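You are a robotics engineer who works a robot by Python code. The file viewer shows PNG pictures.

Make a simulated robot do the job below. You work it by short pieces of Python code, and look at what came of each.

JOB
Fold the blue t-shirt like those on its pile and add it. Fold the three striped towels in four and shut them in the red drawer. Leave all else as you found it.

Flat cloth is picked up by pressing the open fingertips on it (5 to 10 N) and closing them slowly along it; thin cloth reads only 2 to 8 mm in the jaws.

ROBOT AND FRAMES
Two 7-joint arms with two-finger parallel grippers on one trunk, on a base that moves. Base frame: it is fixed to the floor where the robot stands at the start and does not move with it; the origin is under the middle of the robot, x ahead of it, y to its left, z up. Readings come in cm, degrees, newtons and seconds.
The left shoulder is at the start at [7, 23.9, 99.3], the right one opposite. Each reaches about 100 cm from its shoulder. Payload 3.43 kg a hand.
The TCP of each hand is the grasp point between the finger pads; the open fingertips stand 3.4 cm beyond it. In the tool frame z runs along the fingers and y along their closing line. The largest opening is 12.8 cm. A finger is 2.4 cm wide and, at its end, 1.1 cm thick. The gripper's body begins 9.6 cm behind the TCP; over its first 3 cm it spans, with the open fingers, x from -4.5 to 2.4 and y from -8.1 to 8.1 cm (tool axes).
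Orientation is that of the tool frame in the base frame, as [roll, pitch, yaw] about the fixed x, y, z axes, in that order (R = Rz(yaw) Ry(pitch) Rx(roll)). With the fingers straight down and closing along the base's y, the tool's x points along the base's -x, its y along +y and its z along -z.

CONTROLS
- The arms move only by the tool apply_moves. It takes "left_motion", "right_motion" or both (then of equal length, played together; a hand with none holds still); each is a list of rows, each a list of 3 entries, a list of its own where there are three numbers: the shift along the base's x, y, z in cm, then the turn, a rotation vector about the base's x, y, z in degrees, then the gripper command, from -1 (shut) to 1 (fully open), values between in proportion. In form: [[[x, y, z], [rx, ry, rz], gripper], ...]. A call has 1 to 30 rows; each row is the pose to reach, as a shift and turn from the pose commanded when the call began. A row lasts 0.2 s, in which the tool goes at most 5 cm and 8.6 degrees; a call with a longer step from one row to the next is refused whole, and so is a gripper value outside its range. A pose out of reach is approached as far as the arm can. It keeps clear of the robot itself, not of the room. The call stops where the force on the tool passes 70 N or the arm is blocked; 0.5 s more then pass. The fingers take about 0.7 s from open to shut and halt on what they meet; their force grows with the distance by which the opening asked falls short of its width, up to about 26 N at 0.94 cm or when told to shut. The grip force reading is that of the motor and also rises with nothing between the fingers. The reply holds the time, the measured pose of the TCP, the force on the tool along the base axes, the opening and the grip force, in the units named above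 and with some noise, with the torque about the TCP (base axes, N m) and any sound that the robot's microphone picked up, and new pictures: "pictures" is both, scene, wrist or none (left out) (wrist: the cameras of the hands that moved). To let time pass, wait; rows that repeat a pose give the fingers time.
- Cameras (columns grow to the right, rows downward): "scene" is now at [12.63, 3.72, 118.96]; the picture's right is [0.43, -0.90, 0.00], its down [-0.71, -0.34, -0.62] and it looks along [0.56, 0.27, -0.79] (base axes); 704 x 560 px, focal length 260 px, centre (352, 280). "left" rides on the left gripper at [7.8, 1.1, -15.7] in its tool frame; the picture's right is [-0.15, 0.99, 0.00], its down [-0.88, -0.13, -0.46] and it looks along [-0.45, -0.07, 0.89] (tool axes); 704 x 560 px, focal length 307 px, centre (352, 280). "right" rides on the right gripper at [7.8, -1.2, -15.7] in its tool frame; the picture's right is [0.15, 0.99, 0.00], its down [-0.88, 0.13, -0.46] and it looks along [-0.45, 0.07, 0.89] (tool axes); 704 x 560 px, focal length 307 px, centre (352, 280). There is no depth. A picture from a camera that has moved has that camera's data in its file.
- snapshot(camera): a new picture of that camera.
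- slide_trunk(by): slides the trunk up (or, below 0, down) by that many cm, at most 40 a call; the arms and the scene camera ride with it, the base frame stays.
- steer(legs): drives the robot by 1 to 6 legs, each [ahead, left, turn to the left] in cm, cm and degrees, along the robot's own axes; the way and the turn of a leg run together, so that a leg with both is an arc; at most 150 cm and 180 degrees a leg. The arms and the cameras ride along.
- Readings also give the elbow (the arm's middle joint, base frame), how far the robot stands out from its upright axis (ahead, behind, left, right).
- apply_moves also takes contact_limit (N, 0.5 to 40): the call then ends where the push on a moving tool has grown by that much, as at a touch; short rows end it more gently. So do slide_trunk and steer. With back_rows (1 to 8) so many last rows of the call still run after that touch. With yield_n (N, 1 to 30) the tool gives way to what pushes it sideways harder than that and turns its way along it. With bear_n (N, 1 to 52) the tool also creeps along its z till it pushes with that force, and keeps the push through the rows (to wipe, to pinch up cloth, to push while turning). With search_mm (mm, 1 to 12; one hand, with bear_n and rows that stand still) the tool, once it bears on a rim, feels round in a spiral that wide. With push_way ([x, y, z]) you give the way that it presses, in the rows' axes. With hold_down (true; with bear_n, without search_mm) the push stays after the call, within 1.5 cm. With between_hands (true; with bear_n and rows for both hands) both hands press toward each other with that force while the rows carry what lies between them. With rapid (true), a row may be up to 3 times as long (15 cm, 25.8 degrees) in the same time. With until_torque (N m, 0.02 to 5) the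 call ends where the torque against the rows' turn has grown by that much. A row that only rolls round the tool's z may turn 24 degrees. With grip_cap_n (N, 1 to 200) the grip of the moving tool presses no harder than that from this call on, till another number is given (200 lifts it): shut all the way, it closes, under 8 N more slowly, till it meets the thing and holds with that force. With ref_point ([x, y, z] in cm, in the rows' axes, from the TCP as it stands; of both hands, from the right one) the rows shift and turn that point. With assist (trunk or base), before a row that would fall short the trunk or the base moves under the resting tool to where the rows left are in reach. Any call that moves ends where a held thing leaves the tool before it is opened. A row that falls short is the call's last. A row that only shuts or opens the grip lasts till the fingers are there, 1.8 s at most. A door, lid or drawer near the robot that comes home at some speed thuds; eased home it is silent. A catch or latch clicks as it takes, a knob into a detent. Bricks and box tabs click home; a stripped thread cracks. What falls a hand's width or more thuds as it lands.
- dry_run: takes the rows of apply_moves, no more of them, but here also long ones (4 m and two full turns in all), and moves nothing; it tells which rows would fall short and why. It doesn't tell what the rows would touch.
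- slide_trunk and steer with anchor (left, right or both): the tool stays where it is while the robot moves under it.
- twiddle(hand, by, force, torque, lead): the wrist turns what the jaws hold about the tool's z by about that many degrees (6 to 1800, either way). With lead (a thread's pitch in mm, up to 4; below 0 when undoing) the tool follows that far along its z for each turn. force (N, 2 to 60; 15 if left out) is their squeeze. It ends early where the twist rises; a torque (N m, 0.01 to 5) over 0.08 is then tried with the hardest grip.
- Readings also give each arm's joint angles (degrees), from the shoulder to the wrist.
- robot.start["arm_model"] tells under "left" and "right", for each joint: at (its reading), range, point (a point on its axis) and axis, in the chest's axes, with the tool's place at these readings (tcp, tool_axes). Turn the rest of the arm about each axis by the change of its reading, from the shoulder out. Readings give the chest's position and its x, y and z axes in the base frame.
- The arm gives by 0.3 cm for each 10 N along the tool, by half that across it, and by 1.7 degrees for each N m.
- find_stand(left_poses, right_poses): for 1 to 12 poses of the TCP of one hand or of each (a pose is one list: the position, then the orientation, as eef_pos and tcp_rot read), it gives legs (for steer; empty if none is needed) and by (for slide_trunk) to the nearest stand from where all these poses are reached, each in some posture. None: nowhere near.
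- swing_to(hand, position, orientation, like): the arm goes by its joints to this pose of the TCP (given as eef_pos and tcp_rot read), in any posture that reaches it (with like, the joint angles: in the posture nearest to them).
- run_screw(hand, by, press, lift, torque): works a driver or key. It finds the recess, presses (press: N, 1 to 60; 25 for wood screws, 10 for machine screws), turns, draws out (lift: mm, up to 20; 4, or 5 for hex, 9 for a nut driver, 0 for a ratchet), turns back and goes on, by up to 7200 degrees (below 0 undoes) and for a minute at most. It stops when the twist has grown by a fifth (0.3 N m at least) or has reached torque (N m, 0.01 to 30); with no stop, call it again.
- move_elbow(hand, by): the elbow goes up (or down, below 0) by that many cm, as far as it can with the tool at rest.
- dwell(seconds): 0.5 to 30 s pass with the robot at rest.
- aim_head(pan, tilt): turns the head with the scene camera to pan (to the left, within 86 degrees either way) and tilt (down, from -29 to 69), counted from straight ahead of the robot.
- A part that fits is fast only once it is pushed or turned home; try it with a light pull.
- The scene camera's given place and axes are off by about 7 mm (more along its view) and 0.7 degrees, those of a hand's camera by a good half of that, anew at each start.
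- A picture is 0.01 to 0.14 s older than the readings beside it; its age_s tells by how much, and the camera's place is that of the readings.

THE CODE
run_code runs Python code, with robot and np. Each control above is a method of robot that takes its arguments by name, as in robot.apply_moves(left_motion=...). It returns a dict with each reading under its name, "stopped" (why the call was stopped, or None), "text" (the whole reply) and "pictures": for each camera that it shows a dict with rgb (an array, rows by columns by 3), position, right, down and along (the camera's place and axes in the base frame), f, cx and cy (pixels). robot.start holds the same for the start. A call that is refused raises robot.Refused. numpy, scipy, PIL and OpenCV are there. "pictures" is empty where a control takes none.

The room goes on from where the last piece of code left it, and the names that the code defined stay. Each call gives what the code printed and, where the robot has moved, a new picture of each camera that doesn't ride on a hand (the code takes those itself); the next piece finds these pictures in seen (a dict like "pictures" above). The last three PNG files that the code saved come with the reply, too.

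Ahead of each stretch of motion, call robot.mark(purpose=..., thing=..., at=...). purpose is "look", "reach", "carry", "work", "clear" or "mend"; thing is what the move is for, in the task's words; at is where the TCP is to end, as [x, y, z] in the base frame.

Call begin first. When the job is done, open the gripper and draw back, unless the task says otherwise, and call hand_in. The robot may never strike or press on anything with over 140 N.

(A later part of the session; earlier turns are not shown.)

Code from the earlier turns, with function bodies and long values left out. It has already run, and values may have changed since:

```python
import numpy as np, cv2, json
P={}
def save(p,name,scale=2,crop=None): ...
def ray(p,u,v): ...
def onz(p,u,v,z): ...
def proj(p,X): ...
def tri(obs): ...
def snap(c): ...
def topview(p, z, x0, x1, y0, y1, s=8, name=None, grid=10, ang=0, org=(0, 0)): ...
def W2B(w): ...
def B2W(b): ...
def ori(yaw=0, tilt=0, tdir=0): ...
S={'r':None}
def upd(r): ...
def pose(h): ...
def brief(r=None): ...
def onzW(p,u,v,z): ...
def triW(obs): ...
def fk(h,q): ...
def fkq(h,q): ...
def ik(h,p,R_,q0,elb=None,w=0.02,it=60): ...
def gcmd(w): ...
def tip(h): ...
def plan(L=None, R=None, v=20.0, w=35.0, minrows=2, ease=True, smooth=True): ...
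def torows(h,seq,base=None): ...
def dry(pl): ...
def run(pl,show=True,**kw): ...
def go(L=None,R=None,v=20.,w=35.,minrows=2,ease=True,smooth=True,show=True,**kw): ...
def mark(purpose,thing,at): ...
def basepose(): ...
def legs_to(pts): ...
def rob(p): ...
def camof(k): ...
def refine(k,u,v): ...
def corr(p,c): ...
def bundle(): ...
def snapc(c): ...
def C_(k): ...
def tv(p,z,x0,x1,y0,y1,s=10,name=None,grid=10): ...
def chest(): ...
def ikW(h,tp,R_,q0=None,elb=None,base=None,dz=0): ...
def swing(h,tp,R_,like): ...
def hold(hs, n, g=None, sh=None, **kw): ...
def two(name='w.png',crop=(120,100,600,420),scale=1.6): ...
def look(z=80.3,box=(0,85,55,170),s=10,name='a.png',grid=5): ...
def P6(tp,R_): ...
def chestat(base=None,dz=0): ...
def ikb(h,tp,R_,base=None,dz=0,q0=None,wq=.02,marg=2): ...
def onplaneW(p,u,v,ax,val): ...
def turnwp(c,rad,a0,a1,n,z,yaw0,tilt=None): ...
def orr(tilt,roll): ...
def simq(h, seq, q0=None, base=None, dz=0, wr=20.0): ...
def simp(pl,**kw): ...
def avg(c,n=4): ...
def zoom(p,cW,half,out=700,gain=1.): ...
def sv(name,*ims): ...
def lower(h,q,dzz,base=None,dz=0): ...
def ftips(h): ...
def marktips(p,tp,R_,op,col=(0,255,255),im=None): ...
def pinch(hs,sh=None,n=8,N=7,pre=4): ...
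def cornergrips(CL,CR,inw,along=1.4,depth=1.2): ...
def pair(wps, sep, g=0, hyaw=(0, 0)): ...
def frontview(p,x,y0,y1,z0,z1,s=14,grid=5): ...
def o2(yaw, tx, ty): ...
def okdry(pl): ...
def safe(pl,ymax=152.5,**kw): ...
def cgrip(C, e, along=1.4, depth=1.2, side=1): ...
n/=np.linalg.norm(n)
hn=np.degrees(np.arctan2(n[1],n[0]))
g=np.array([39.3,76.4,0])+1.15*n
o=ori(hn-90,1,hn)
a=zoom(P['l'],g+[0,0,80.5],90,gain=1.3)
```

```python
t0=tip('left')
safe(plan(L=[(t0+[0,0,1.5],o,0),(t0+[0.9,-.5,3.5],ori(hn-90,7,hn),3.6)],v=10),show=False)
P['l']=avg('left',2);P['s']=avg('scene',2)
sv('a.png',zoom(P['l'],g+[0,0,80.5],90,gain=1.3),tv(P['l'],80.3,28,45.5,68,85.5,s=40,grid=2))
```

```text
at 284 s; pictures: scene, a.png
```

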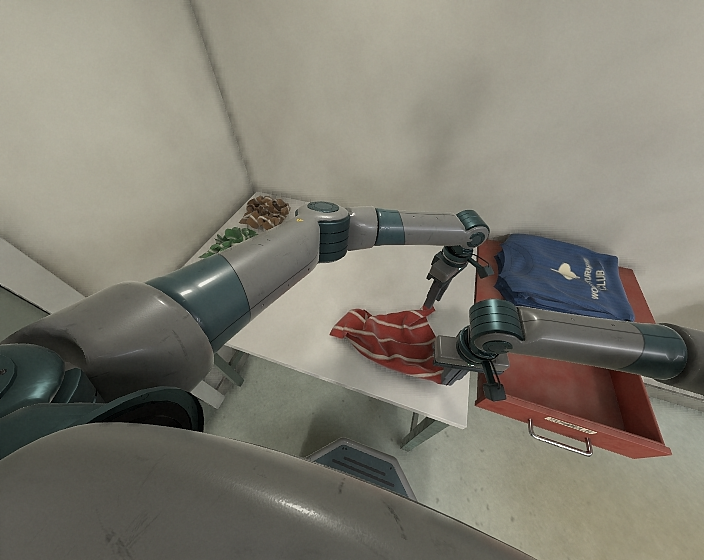

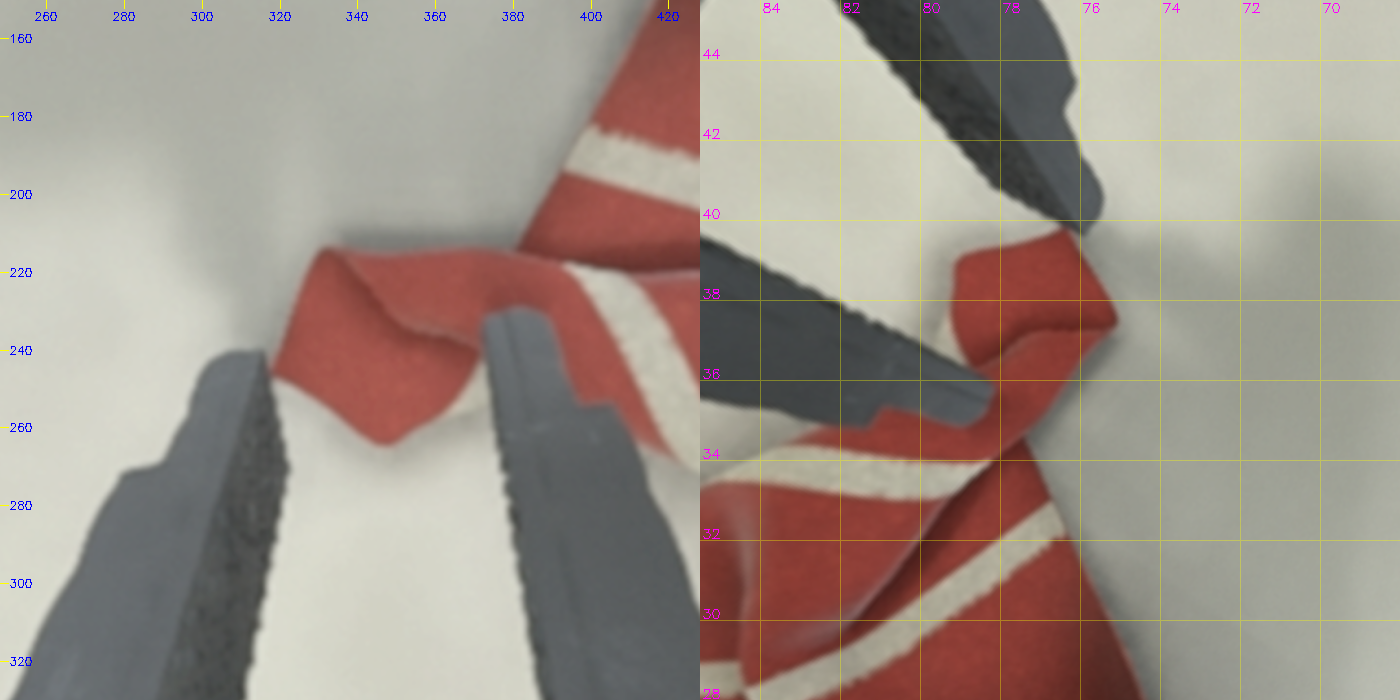

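```python
g=np.array([39.7,76.4,0])+1.3*n;o=ori(hn-90,8,hn)
safe(plan(L=[(g+[0,0,81.2],o,3.6)],v=8),show=False)
pinch(['left'],sh={'left':n*1.0},N=8);brief()
P['l']=snapc('left');sv('a.png',zoom(P['l'],g+[0,0,80.5],90,gain=1.3))
```

```text
touch {'left': [38.49, 77.1, 80.41]} {'left': [0.4, -0.2, 8.8]}
t 288.7 stopped: None
  left pos [38.  77.3 83.6] z [-0.12  0.07 -0.99] y [-0.87  0.47  0.14] F [ 2.  -1.1  7.4] open 0.0 gf 20.4 elb [ 22. 103. 115.] q [68, -2, -90, 58, 75, -86, 122]
  right pos [15.  71.  89.1] z [-0.    0.01 -1.  ] y [-0.18  0.98  0.01] F [-0.2  0.2  0.3] open 0.18 gf 25.8 elb [ 16.  37. 116.] q [66, 36, -96, 131, 62, -87, 86]
  base [-24.2  83.9] 0.1 out [71.0, 30.0, 30.0, 54.0] chest z 130.7
  >> left joints allow a turn about the tool's z of: [290.0, -50.0]
at 289 s; pictures: scene, a.png
```

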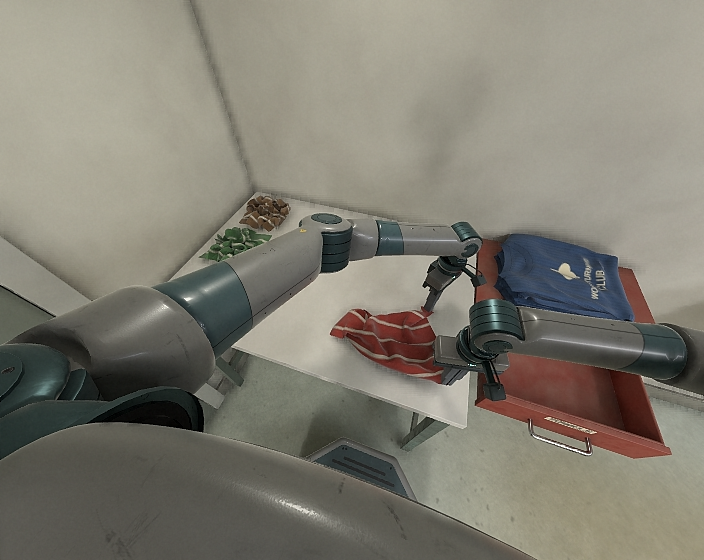

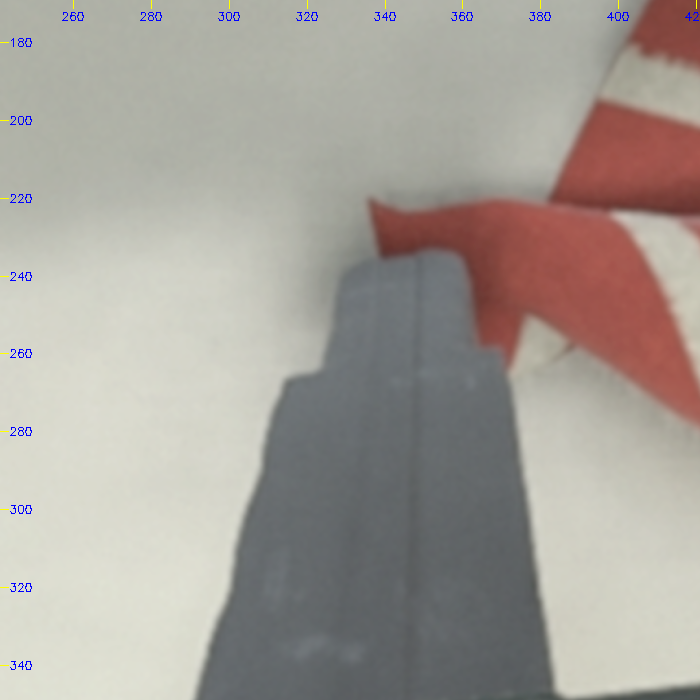

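```python
t0=tip('left')
safe(plan(L=[(t0+[0,0,1.8],o,0),(t0+[0.5,0,4.5],ori(25,2,hn),4),([38,77.5,85],ori(-20),5.5)],v=10,w=42),show=False)
P['l']=avg('left',2);P['s']=avg('scene',2)
sv('a.png',zoom(P['l'],[37,77.5,80.5],90,gain=1.3),tv(P['l'],80.4,28,45.5,68,85.5,s=40,grid=2));sv('b.png',zoom(P['s'],[37,77.5,81],25,gain=1.4))
```

```text
at 292 s; pictures: scene, a.png, b.png
```

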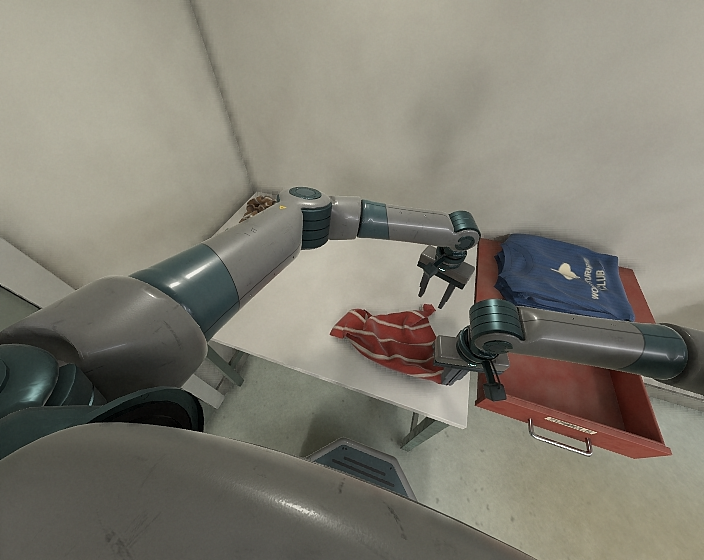

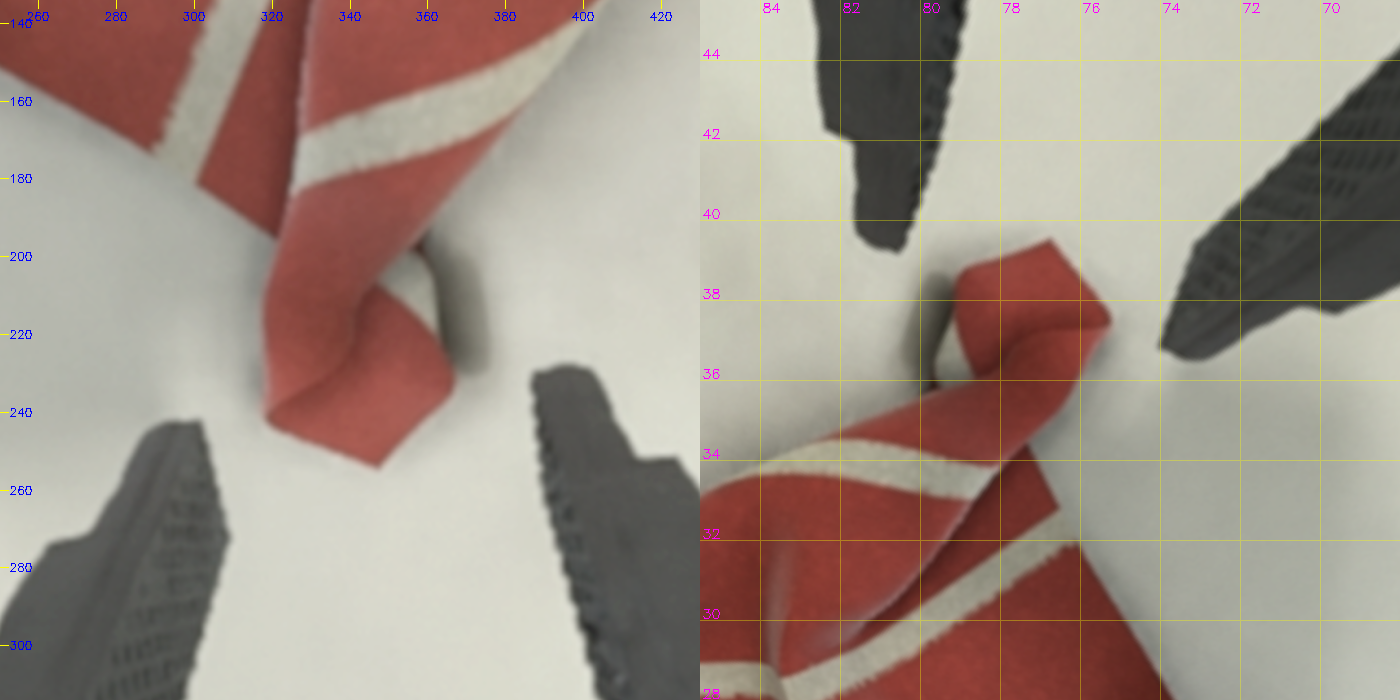

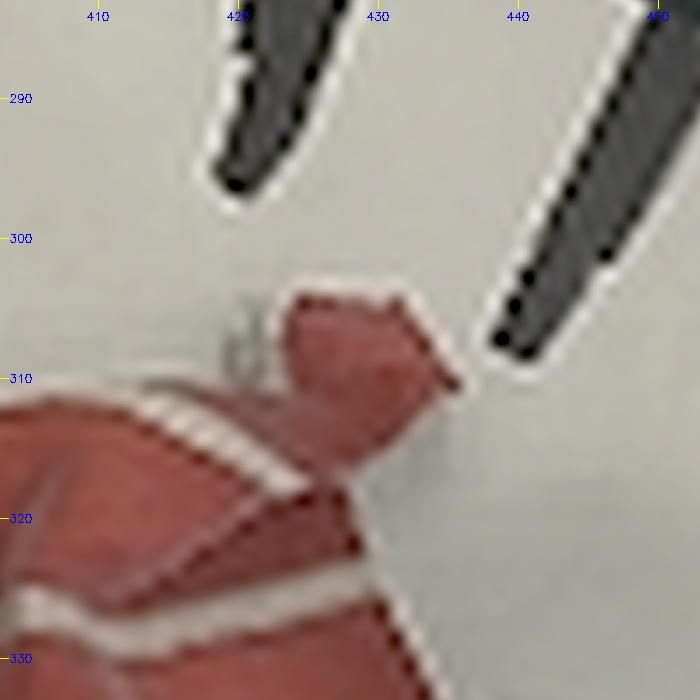

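```python
o=ori(-8)
safe(plan(L=[([38.3,77.3,80.9],o,5.5)],v=8),show=False)
pinch(['left'],N=5);brief()
P['l']=snapc('left');sv('a.png',zoom(P['l'],[37.5,77.3,80.5],90,gain=1.3))
```

```text
touch {'left': [38.26, 77.38, 80.03]} {'left': [-1.1, 1.3, 4.4]}
t 304.9 stopped: None
  left pos [38.3 77.3 83.4] z [ 0.  0. -1.] y [0.14 0.99 0.  ] F [-0.4  1.5  5.5] open 0.39 gf 10.1 elb [ 22. 106. 115.] q [69, 3, -94, 67, 72, -78, 59]
  right pos [15.  71.  89.1] z [-0.    0.01 -1.  ] y [-0.18  0.98  0.01] F [-0.3  0.4  0.1] open 0.18 gf 26.3 elb [ 16.  37. 116.] q [66, 36, -96, 131, 62, -87, 86]
  base [-24.2  83.9] 0.1 out [68.0, 30.0, 31.0, 54.0] chest z 130.66
  >> left joints allow a turn about the tool's z of: [230.0, -140.0]
at 305 s; pictures: scene, a.png
```

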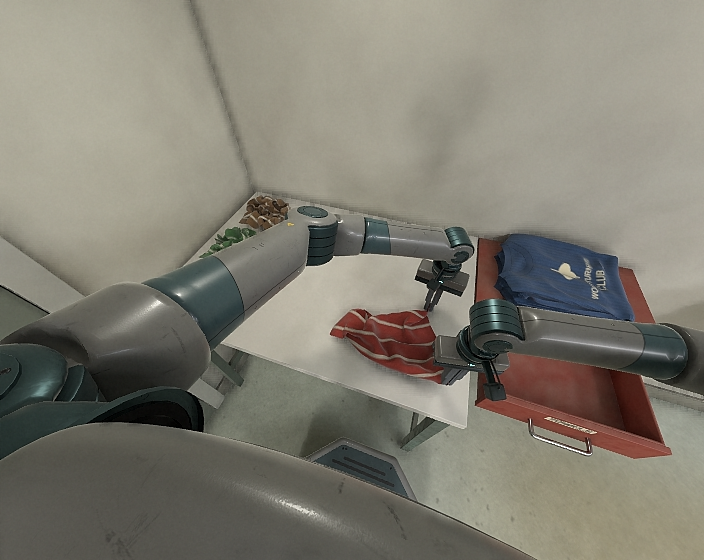

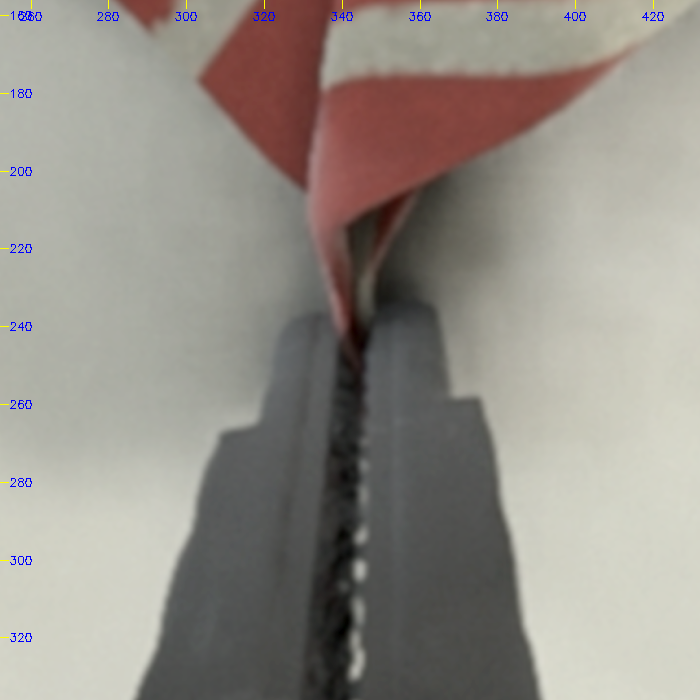

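```python
def lr(c,a,sep,yl=None,yr=None,t=0,g=0):
    d=np.array([np.cos(np.radians(a)),np.sin(np.radians(a)),0])*sep/2;c=np.array(c,float)
    return (c+d,ori(a if yl is None else yl,t,a-90),g),(c-d,ori(a if yr is None else yr,t,a-90),g)
def LR(ws): return dict(L=[w[0] for w in ws],R=[w[1] for w in ws])
mark('mend','red striped towel',[44,104,119])
ws=[(([38.2,77.4,82.5],ori(-8),0),([15,71,87],ori(10),0)),lr([29,81,100],35,26,yl=25),lr([38,88,113],65,27.5),lr([44,90,119.5],90,28.2)]
safe(plan(**LR(ws),v=18,w=36))
robot.dwell(seconds=0.8)
P['s']=avg('scene',2);sv('a.png',frontview(P['s'],44,66,114,76,126,s=16));two(crop=(0,0,704,420),scale=1.1)
```

```text
t 309.2 stopped: None
  left pos [ 44.1 104.2 122.8] z [-0.  0. -1.] y [-1. -0.  0.] F [-0.9 -2.6 -0.2] open 0.36 gf 9.7 elb [ 20. 127. 139.] q [102, 31, -84, 79, 98, -103, 140]
  right pos [ 44.1  76.1 123. ] z [ 0. -0. -1.] y [-1.  0. -0.] F [-0.3  2.5 -0.4] open 0.18 gf 25.7 elb [ 23.  50. 139.] q [101, 17, -83, 74, 98, -102, -32]
  base [-24.2  83.9] 0.1 out [75.0, 30.0, 51.0, 41.0] chest z 130.63
  >> left joints allow a turn about the tool's z of: [310.0, -30.0]
  >> right joints allow a turn about the tool's z of: [210.0, -140.0]
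at 312 s; pictures: scene, a.png, w.png
```

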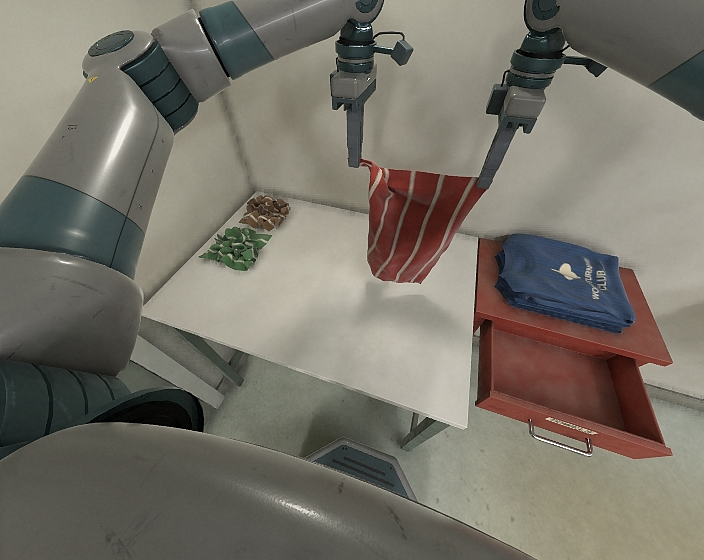

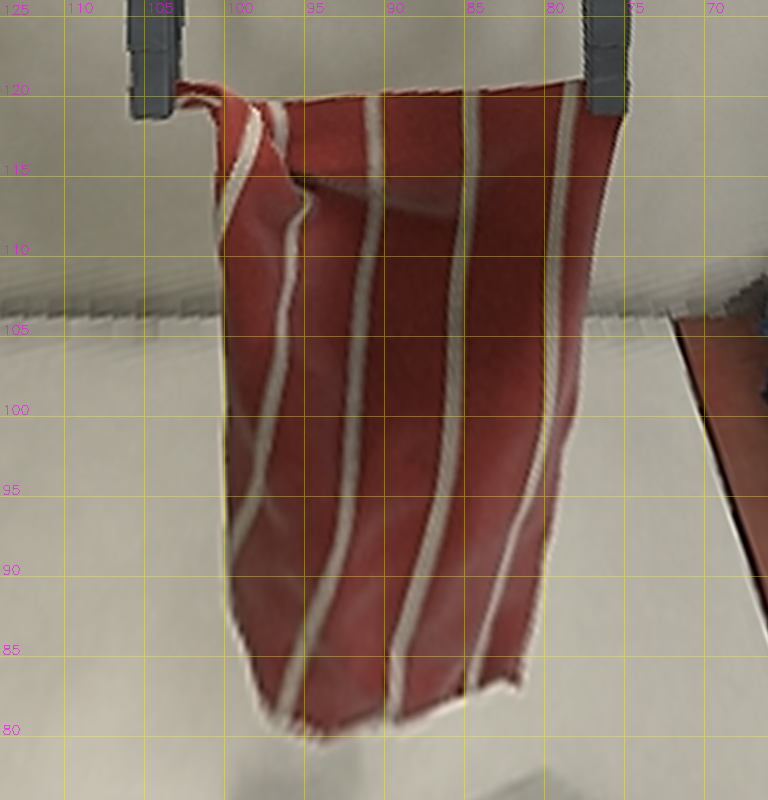

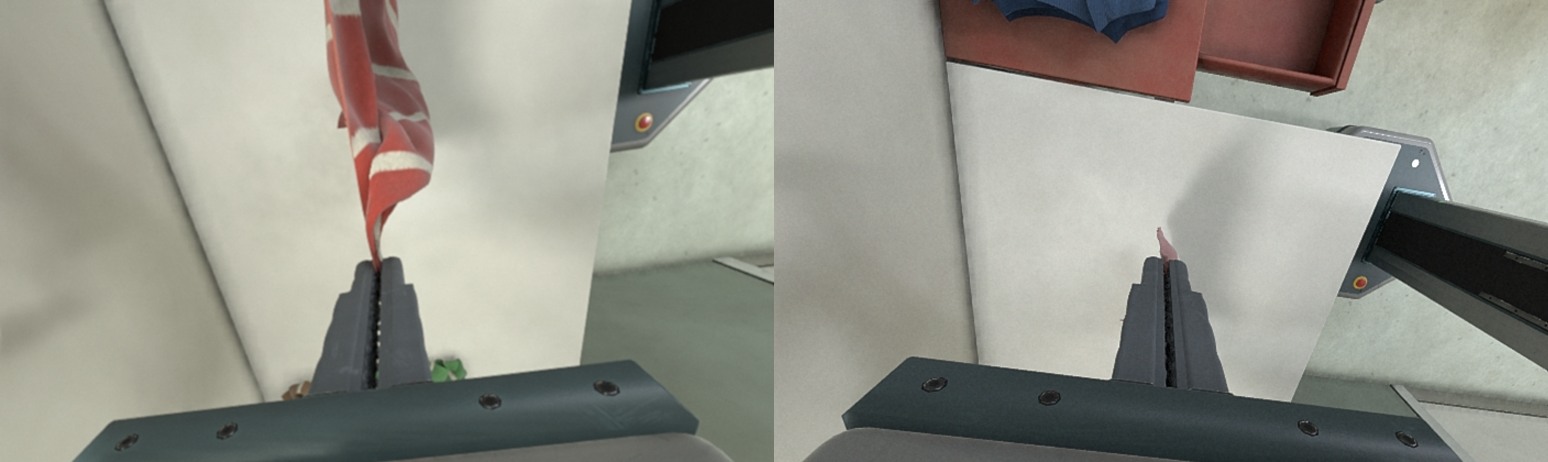

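```python
upd(robot.snapshot(camera='scene')) if False else None
tl=tip('left')
for T in (70,100,125):
    pl=plan(L=[(tl+[0,-.5,0],ori(90,T/2,0),0),(tl+[0,-.6,0],ori(90,T,0),0)],w=40);print(T);simp(pl);dry(pl)
```

```text
70
SIM left end q [ 76.  47. -77. 135.  16. -90. 171.] elb [ 14. 137. 124.] elb ymax 137.0 zmin 124.0 err 0.0 margin [69. 55. 59.  9. 68. 14.  1.]
DRY 11 every row is in reach
100
SIM left end q [ 49.  45. -69. 131. -36. -77. 172.] elb [  8. 136. 110.] elb ymax 137.0 zmin 110.0 err 0.0 margin [69. 55. 60.  8. 68. 14.  0.]
DRY 15 every row is in reach
125
SIM left end q [  8. -14.   6. 114. -78.  12. 158.] elb [-8. 98. 90.] elb ymax 137.0 zmin 89.0 err 0.0 margin [69.  9. 59.  8. 68. 14.  0.]
DRY 18 every row is in reach
at 312 s; pictures: scene
```

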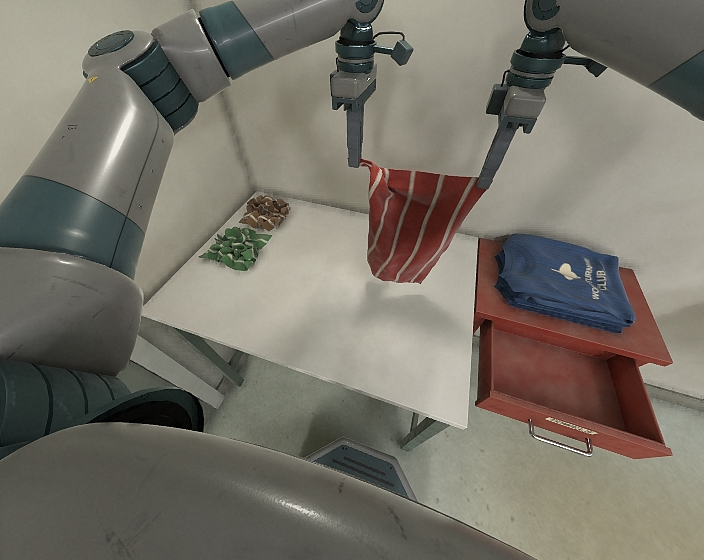

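```python
mark('mend','red striped towel',[15,104,82])
ws=[lr([47,90,117],90,27.7),lr([41,90,110],90,27.7),lr([28,90,97],90,27.7,yl=84),lr([14,90,82.5],90,27.7,yl=76)]
safe(plan(**LR(ws),v=17),show=False)
t0=tip('left')
safe(plan(L=[(t0+[0,.5,.3],None,4.5),(t0+[3,4,8],ori(65),4.5),([26,112,94],ori(45),3.6)],v=16))
P['s']=avg('scene',2);P['l']=avg('left',2);P['r']=avg('right',2)
sv('a.png',tv(P['s'],80.5,5,60,65,118,s=14,grid=5),tv(P['l'],80.5,5,60,65,118,s=14,grid=5))
```

```text
t 324.4 stopped: None
  left pos [ 26.1 112.   97.4] z [-0. -0. -1.] y [-0.71  0.71  0.  ] F [-0.7 -0.6  0. ] open 3.54 gf 0.0 elb [  9. 141. 127.] q [84, 55, -98, 120, 80, -80, 111]
  right pos [13.9 76.  85.8] z [ 0. -0. -1.] y [-1.  0. -0.] F [ 0.5 -0.2  0.5] open 0.18 gf 25.6 elb [ 18.  43. 114.] q [67, 28, -103, 127, 59, -84, 13]
  base [-24.2  83.9] 0.1 out [57.0, 30.0, 65.0, 48.0] chest z 130.61
  >> left joints allow a turn about the tool's z of: [280.0, -60.0]
at 324 s; pictures: scene, a.png
```

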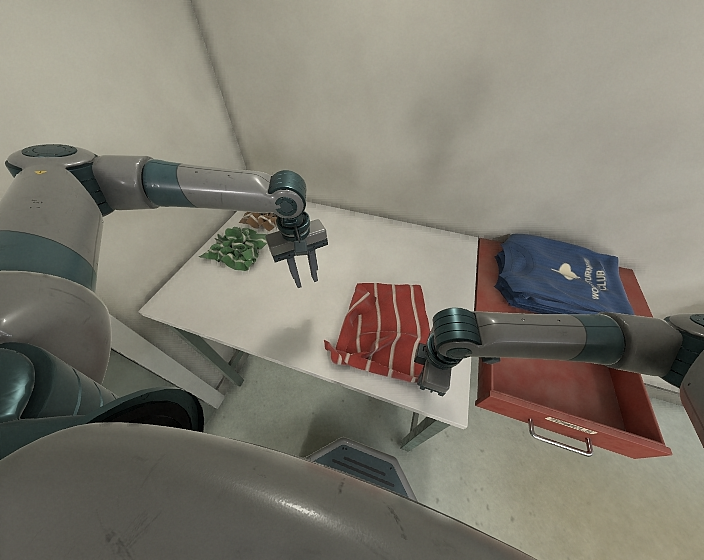

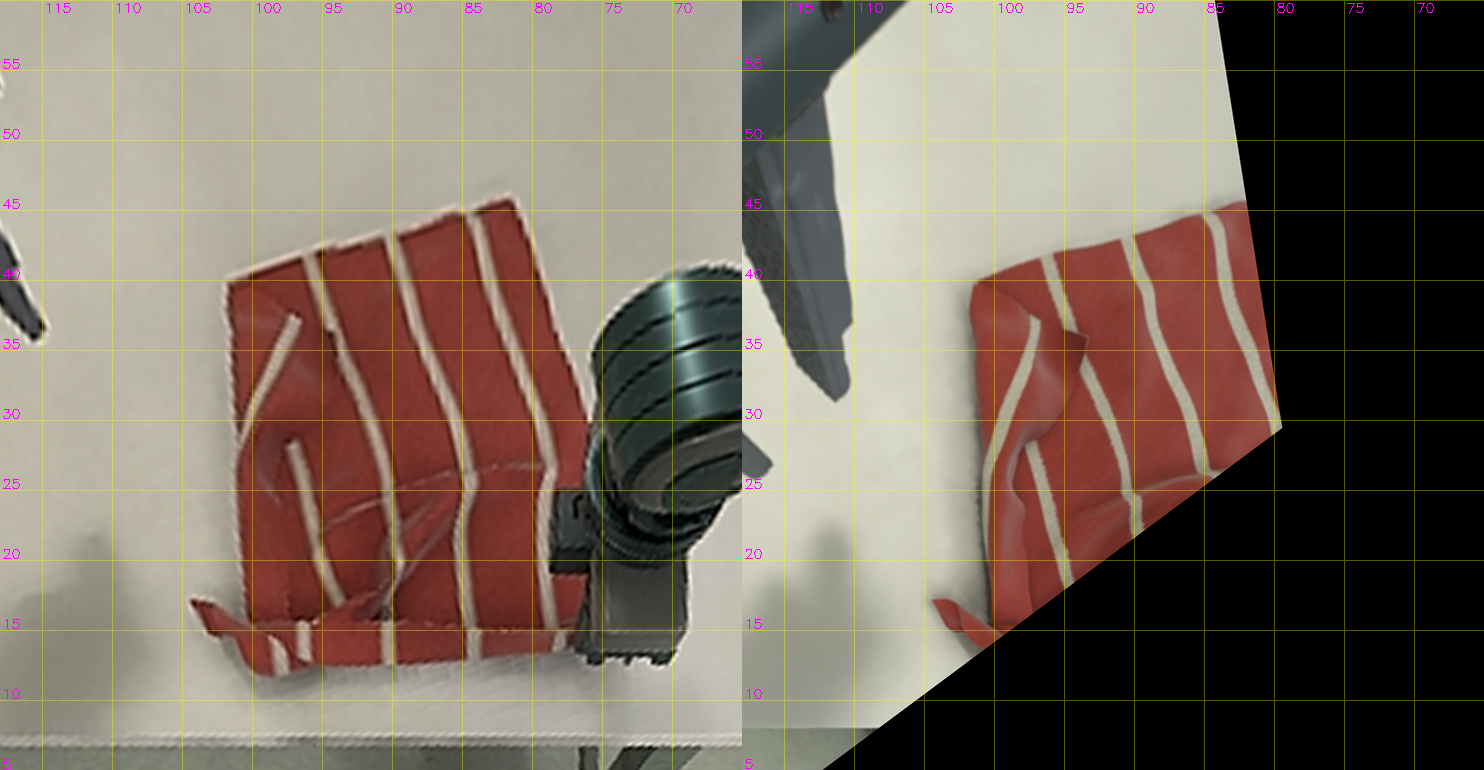

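```python
mark('mend','red striped towel',[44.2,82.3,80.2])
t0=tip('right')
safe(plan(R=[(t0+[-.3,0,0],None,3.6),(t0+[-.5,0,4],ori(70),3.6),([14,75.5,86.5],ori(12),3.6)],L=[([29,108,93],ori(40),3.6),([38,95,91],ori(28),3.6),([44.3,82.3,86.5],ori(14),3.6)],v=18,w=40))
P['s']=avg('scene',2);P['l']=avg('left',2);P['r']=avg('right',2)
sv('a.png',tv(P['l'],80.2,30,52,72,94,s=32,grid=2),tv(P['r'],80.2,6,28,66,88,s=32,grid=2))
```

```text
t 328.9 stopped: None
  left pos [44.2 82.2 89.9] z [ 0.01 -0.   -1.  ] y [-0.24  0.97 -0.  ] F [-0.1  0.1  0.4] open 3.54 gf 0.1 elb [ 24. 109. 121.] q [78, 6, -97, 64, 82, -77, 74]
  right pos [14.  75.4 90. ] z [-0.  0. -1.] y [-0.21  0.98  0.  ] F [-0.1 -0.2  0.5] open 3.6 gf 0.0 elb [ 16.  42. 111.] q [60, 29, -88, 131, 61, -97, 87]
  base [-24.2  83.9] 0.1 out [74.0, 30.0, 33.0, 48.0] chest z 130.53
  >> left joints allow a turn about the tool's z of: [240.0, -100.0]
  >> right joints allow a turn about the tool's z of: [90.0, -290.0]
at 329 s; pictures: scene, a.png
```

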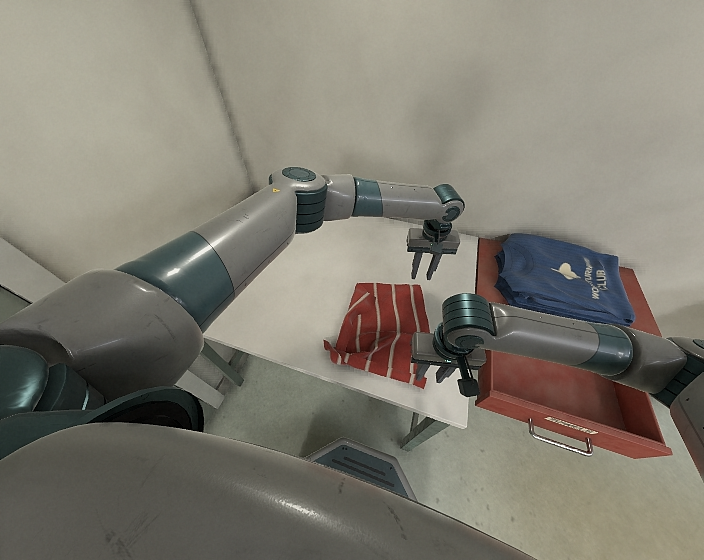

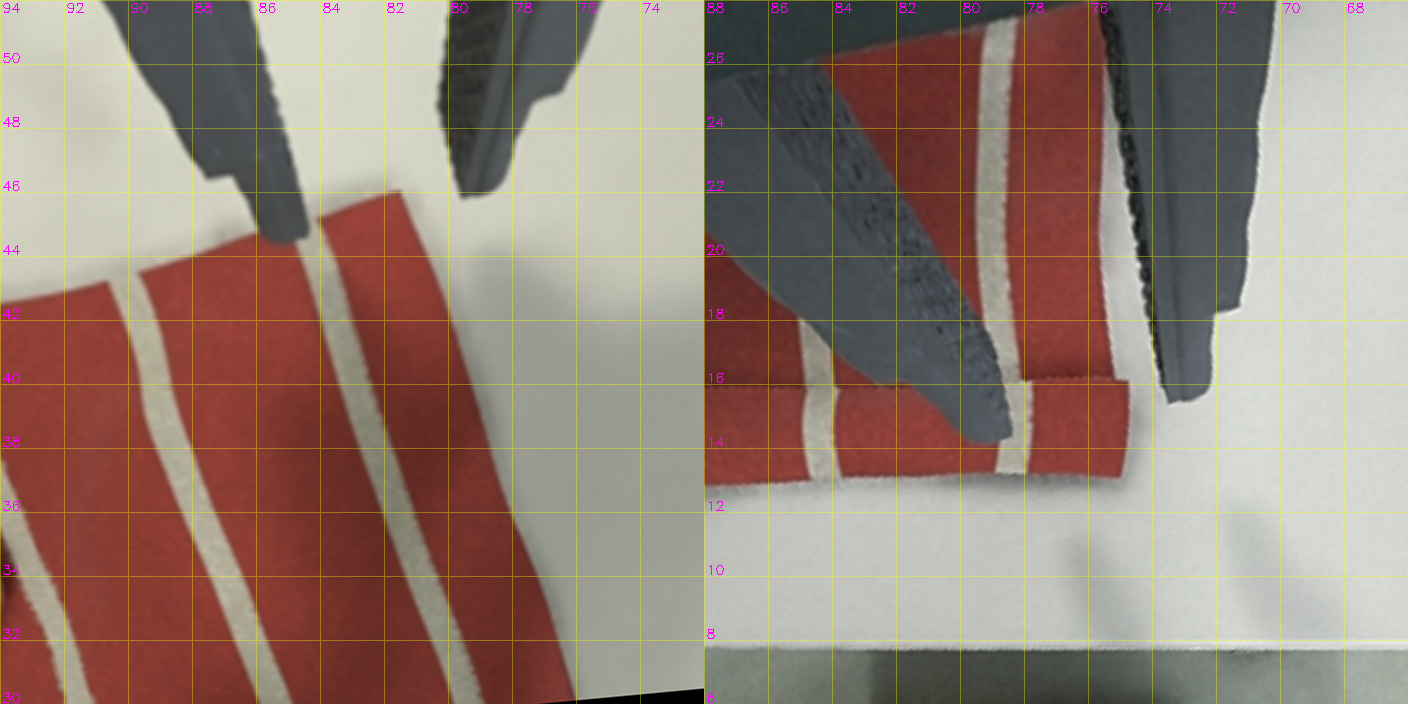

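```python
import inspect
print(brief())
```

```text
t 328.9 stopped: None
  left pos [44.2 82.2 89.9] z [ 0.01 -0.   -1.  ] y [-0.24  0.97 -0.  ] F [-0.1  0.1  0.4] open 3.54 gf 0.1 elb [ 24. 109. 121.] q [78, 6, -97, 64, 82, -77, 74]
  right pos [14.  75.4 90. ] z [-0.  0. -1.] y [-0.21  0.98  0.  ] F [-0.1 -0.2  0.5] open 3.6 gf 0.0 elb [ 16.  42. 111.] q [60, 29, -88, 131, 61, -97, 87]
  base [-24.2  83.9] 0.1 out [74.0, 30.0, 33.0, 48.0] chest z 130.53
  >> left joints allow a turn about the tool's z of: [240.0, -100.0]
  >> right joints allow a turn about the tool's z of: [90.0, -290.0]
None
at 329 s; pictures: none, as the robot has not moved
```

```python
p=avg('scene',4)
look(80.3,(0,80,60,170),10,'a.png',5)
two('w.png',crop=(0,0,704,560),scale=1.2)
save(p,'s.png') if False else None
```

```text
at 329 s; pictures: a.png, w.png
```

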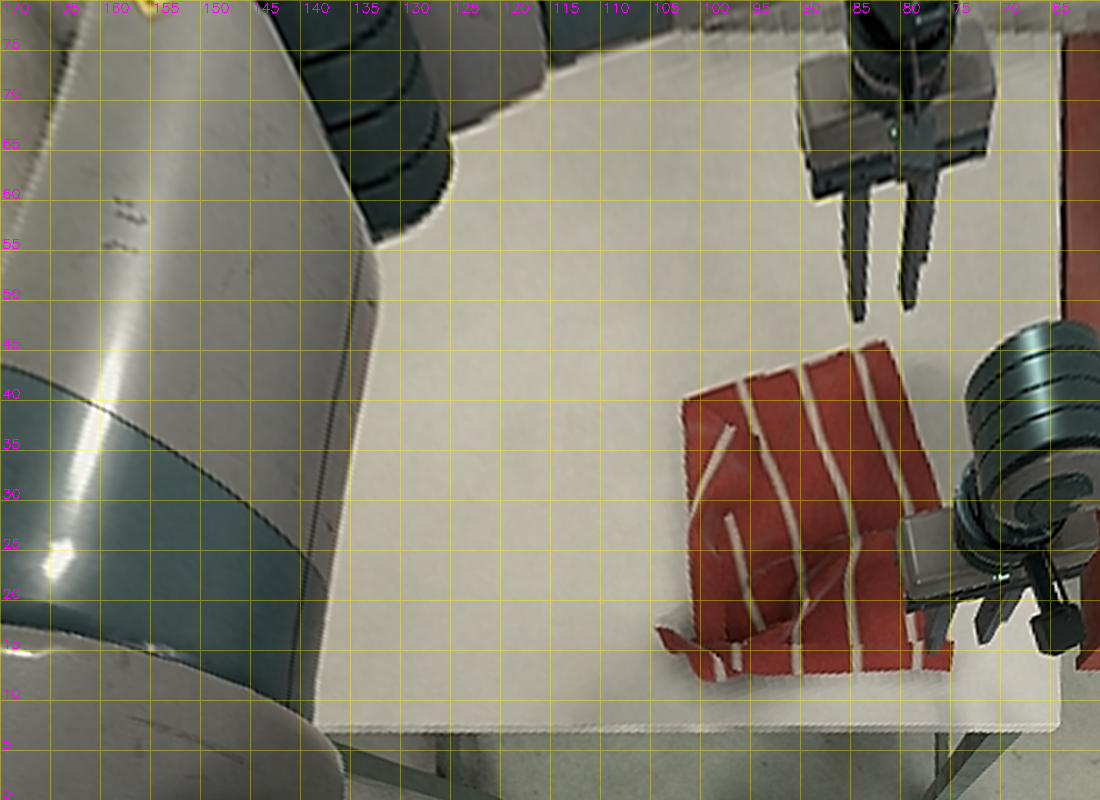

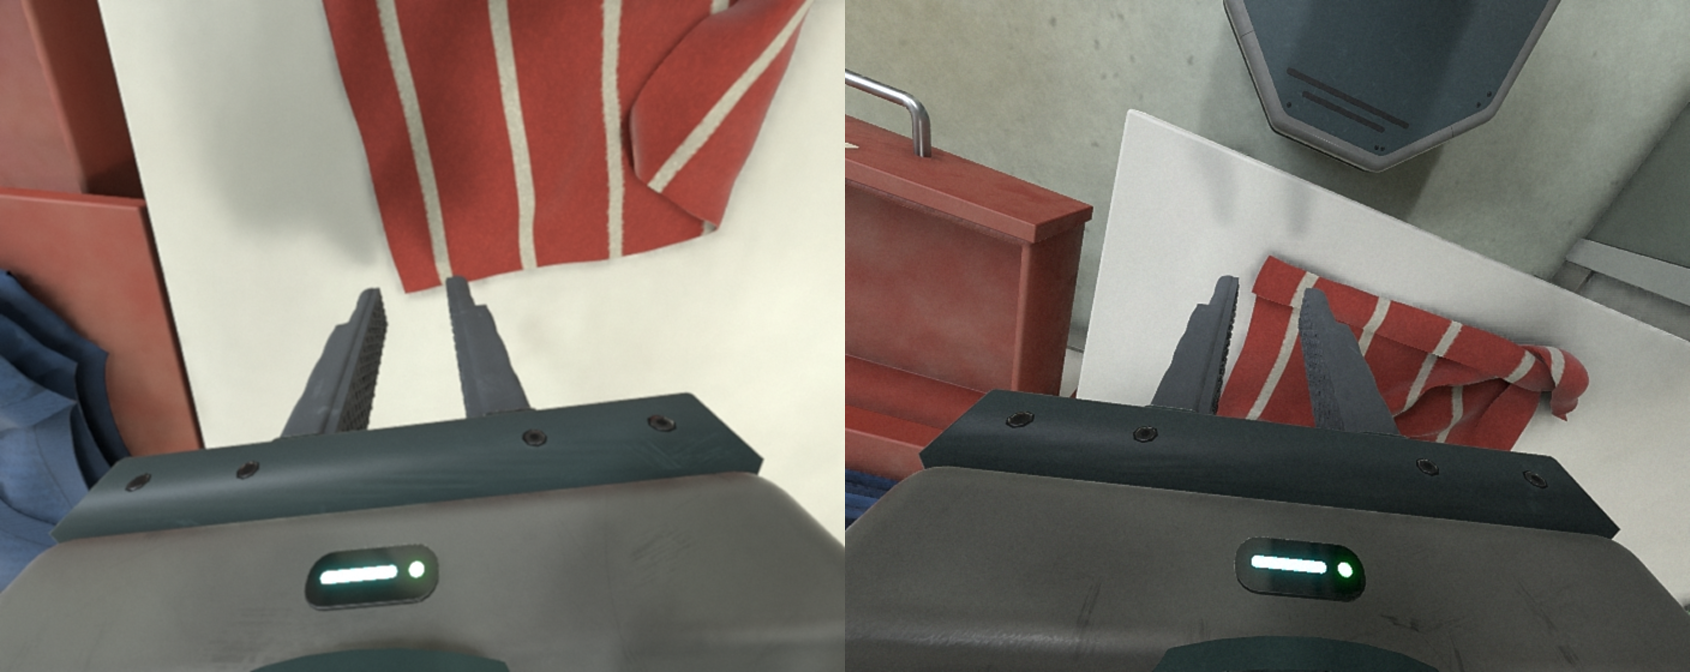

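```python
pr=avg('right',4);plf=avg('left',4)
tv(pr,80.4,6,26,68,92,s=36,name='r.png',grid=2)
tv(plf,80.3,26,52,74,106,s=28,name='l.png',grid=2)
```

```text
at 329 s; pictures: r.png, l.png
```

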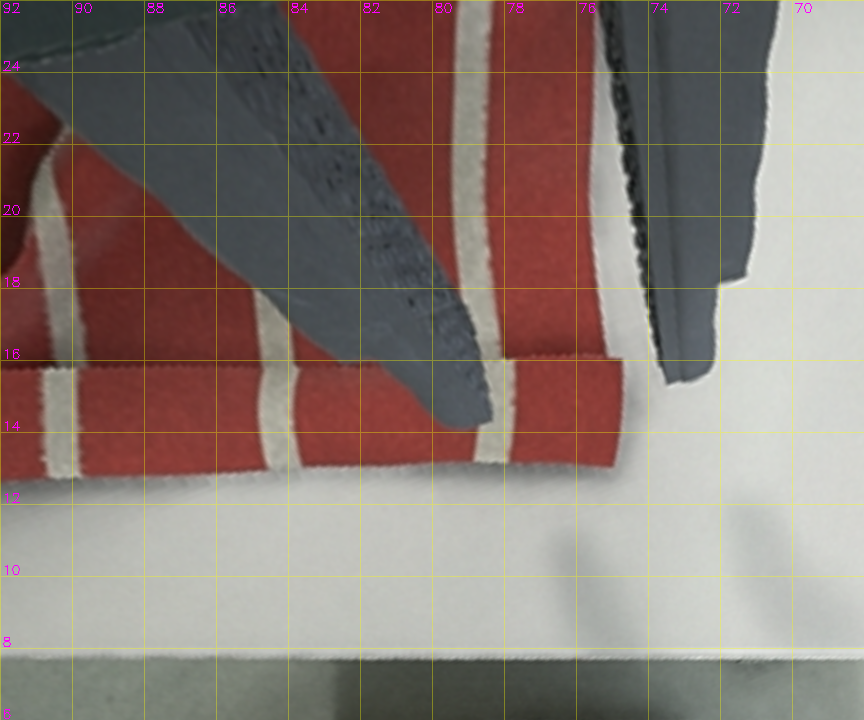

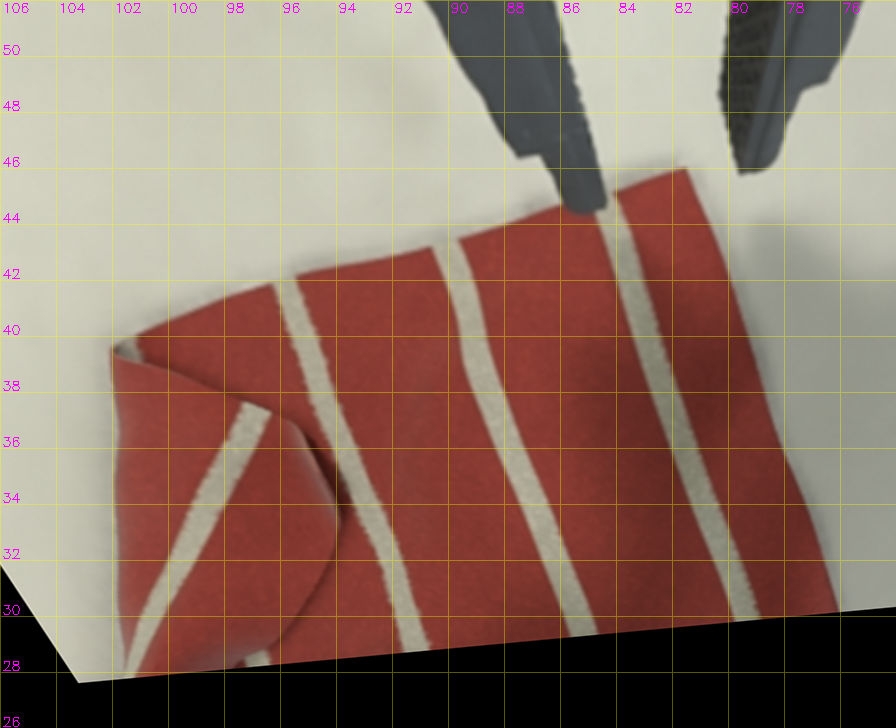

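```python
gl,nl,hd=cgrip((46.0,81.5),(-0.93,-0.36),side=-1)
print(gl,nl,hd)
gl[2]=80.9
mark('reach','red striped towel corner',gl)
pl=plan(L=[(gl,ori(hd-90,2,hd),3.6)],R=[((18.4,78.3,82.0),ori(4),3.6)],v=12)
simp(pl)
safe(pl,show=False)
r=pinch(['left'],sh={'left':nl*1.3},N=7)
brief()
pl=plan(R=[((18.0,78.3,80.3),None,None),((8.8,77.9,80.3),None,None)],v=7,smooth=False)
simp(pl);print(okdry(pl))
two('w.png')
```

```text
[44.26121174 82.11368997  0.        ] [-0.3609941  0.9325681  0.       ] 111.16125981682826
SIM left end q [ 74.   2. -99.  55.  81. -75.  76.] elb [ 24. 106. 118.] elb ymax 108.0 zmin 118.0 err 0.0 margin [92. 25. 48. 53. 82. 38. 96.]
SIM right end q [ 57.  25. -88. 118.  58. -93.  87.] elb [ 16.  45. 109.] elb ymax 45.0 zmin 109.0 err 0.0 margin [110.  48.  59.  15. 103.  18.  85.]
touch {'left': [44.28, 82.17, 80.12]} {'left': [0.9, 0.5, 5.5]}
t 333.9 stopped: None
  left pos [43.9 83.1 83.6] z [-0.01  0.03 -1.  ] y [-0.36  0.93  0.03] F [ 0.8 -1.8  7.3] open 0.21 gf 26.3 elb [ 23. 107. 118.] q [73, 4, -99, 58, 80, -74, 78]
  right pos [18.4 78.3 85.4] z [-0.  0. -1.] y [-0.08  1.    0.  ] F [ 0.1 -0.5  0.6] open 3.6 gf 0.1 elb [ 16.  45. 109.] q [57, 25, -88, 118, 58, -93, 87]
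  base [-24.2  83.9] 0.1 out [74.0, 30.0, 32.0, 46.0] chest z 130.62
  >> left joints allow a turn about the tool's z of: [240.0, -100.0]
SIM right end q [ 51.  25. -93. 129.  50. -97.  98.] elb [ 14.  44. 105.] elb ymax 45.0 zmin 105.0 err 0.0 margin [113.  48.  54.  15. 106.  18.  74.]
True
at 334 s; pictures: scene, w.png
```

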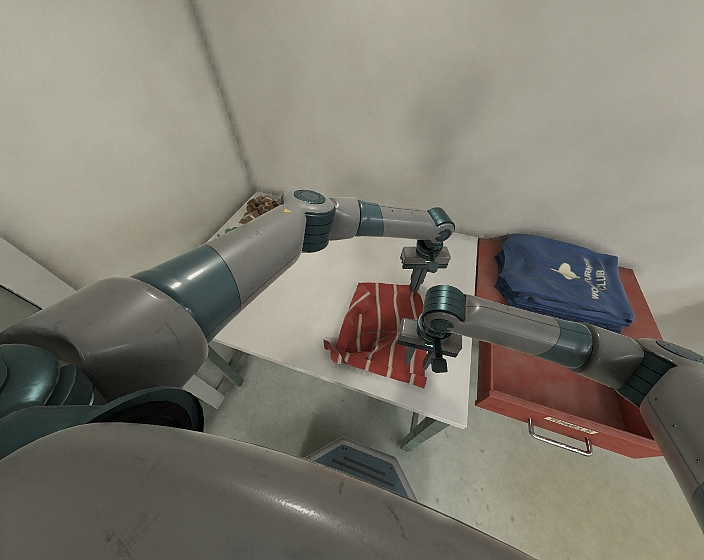

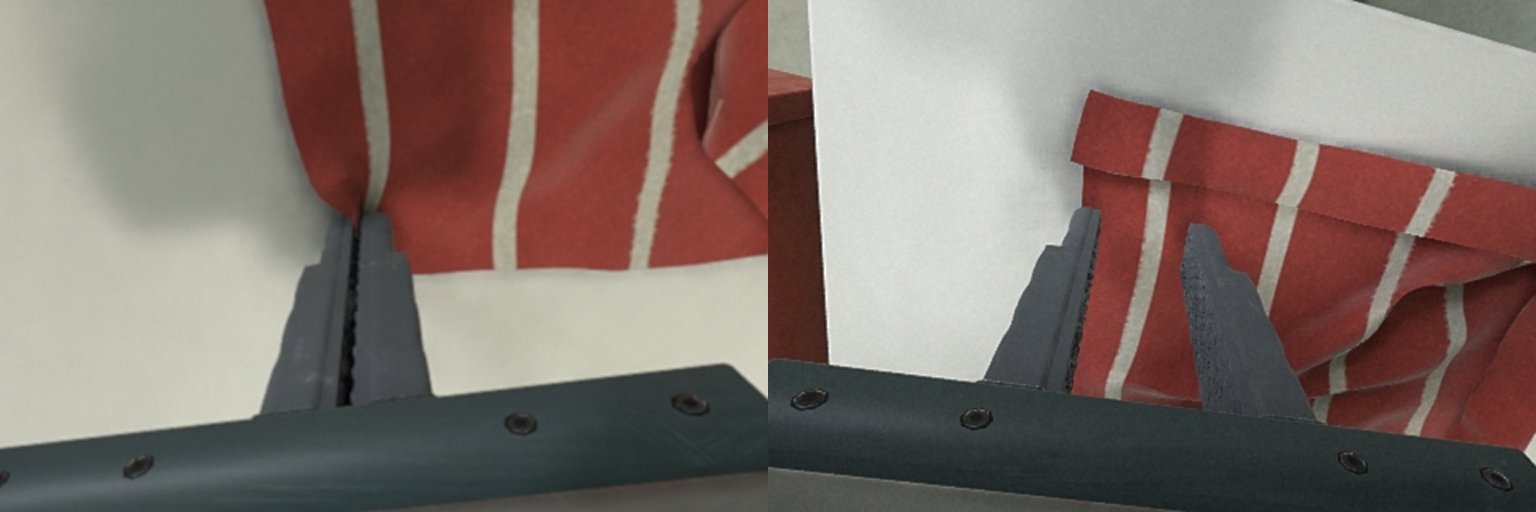

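```python
mark('work','red striped towel edge',(9.5,77.0,82.3))
pl=plan(R=[((17.8,78.3,80.3),None,None),((8.9,77.9,80.3),None,None),((9.5,77.0,82.5),None,None)],v=7,smooth=False)
safe(pl)
pr=avg('right',3)
tv(pr,80.3,4,24,68,92,s=36,name='r.png',grid=2)
two('w.png')
```

```text
t 336.8 stopped: None
  left pos [43.9 83.2 83.6] z [-0.01  0.03 -1.  ] y [-0.36  0.93  0.03] F [ 0.7 -1.7  7.4] open 0.21 gf 25.9 elb [ 23. 107. 118.] q [73, 4, -99, 58, 80, -74, 78]
  right pos [ 9.5 77.  85.9] z [ 0.  0. -1.] y [-0.07  1.    0.  ] F [ 0.  -0.2  0.1] open 3.6 gf 0.0 elb [ 14.  44. 106.] q [53, 26, -91, 132, 53, -99, 98]
  base [-24.2  83.9] 0.1 out [74.0, 30.0, 32.0, 47.0] chest z 130.59
  >> right joints allow a turn about the tool's z of: [90.0, -310.0]
at 337 s; pictures: scene, r.png, w.png
```

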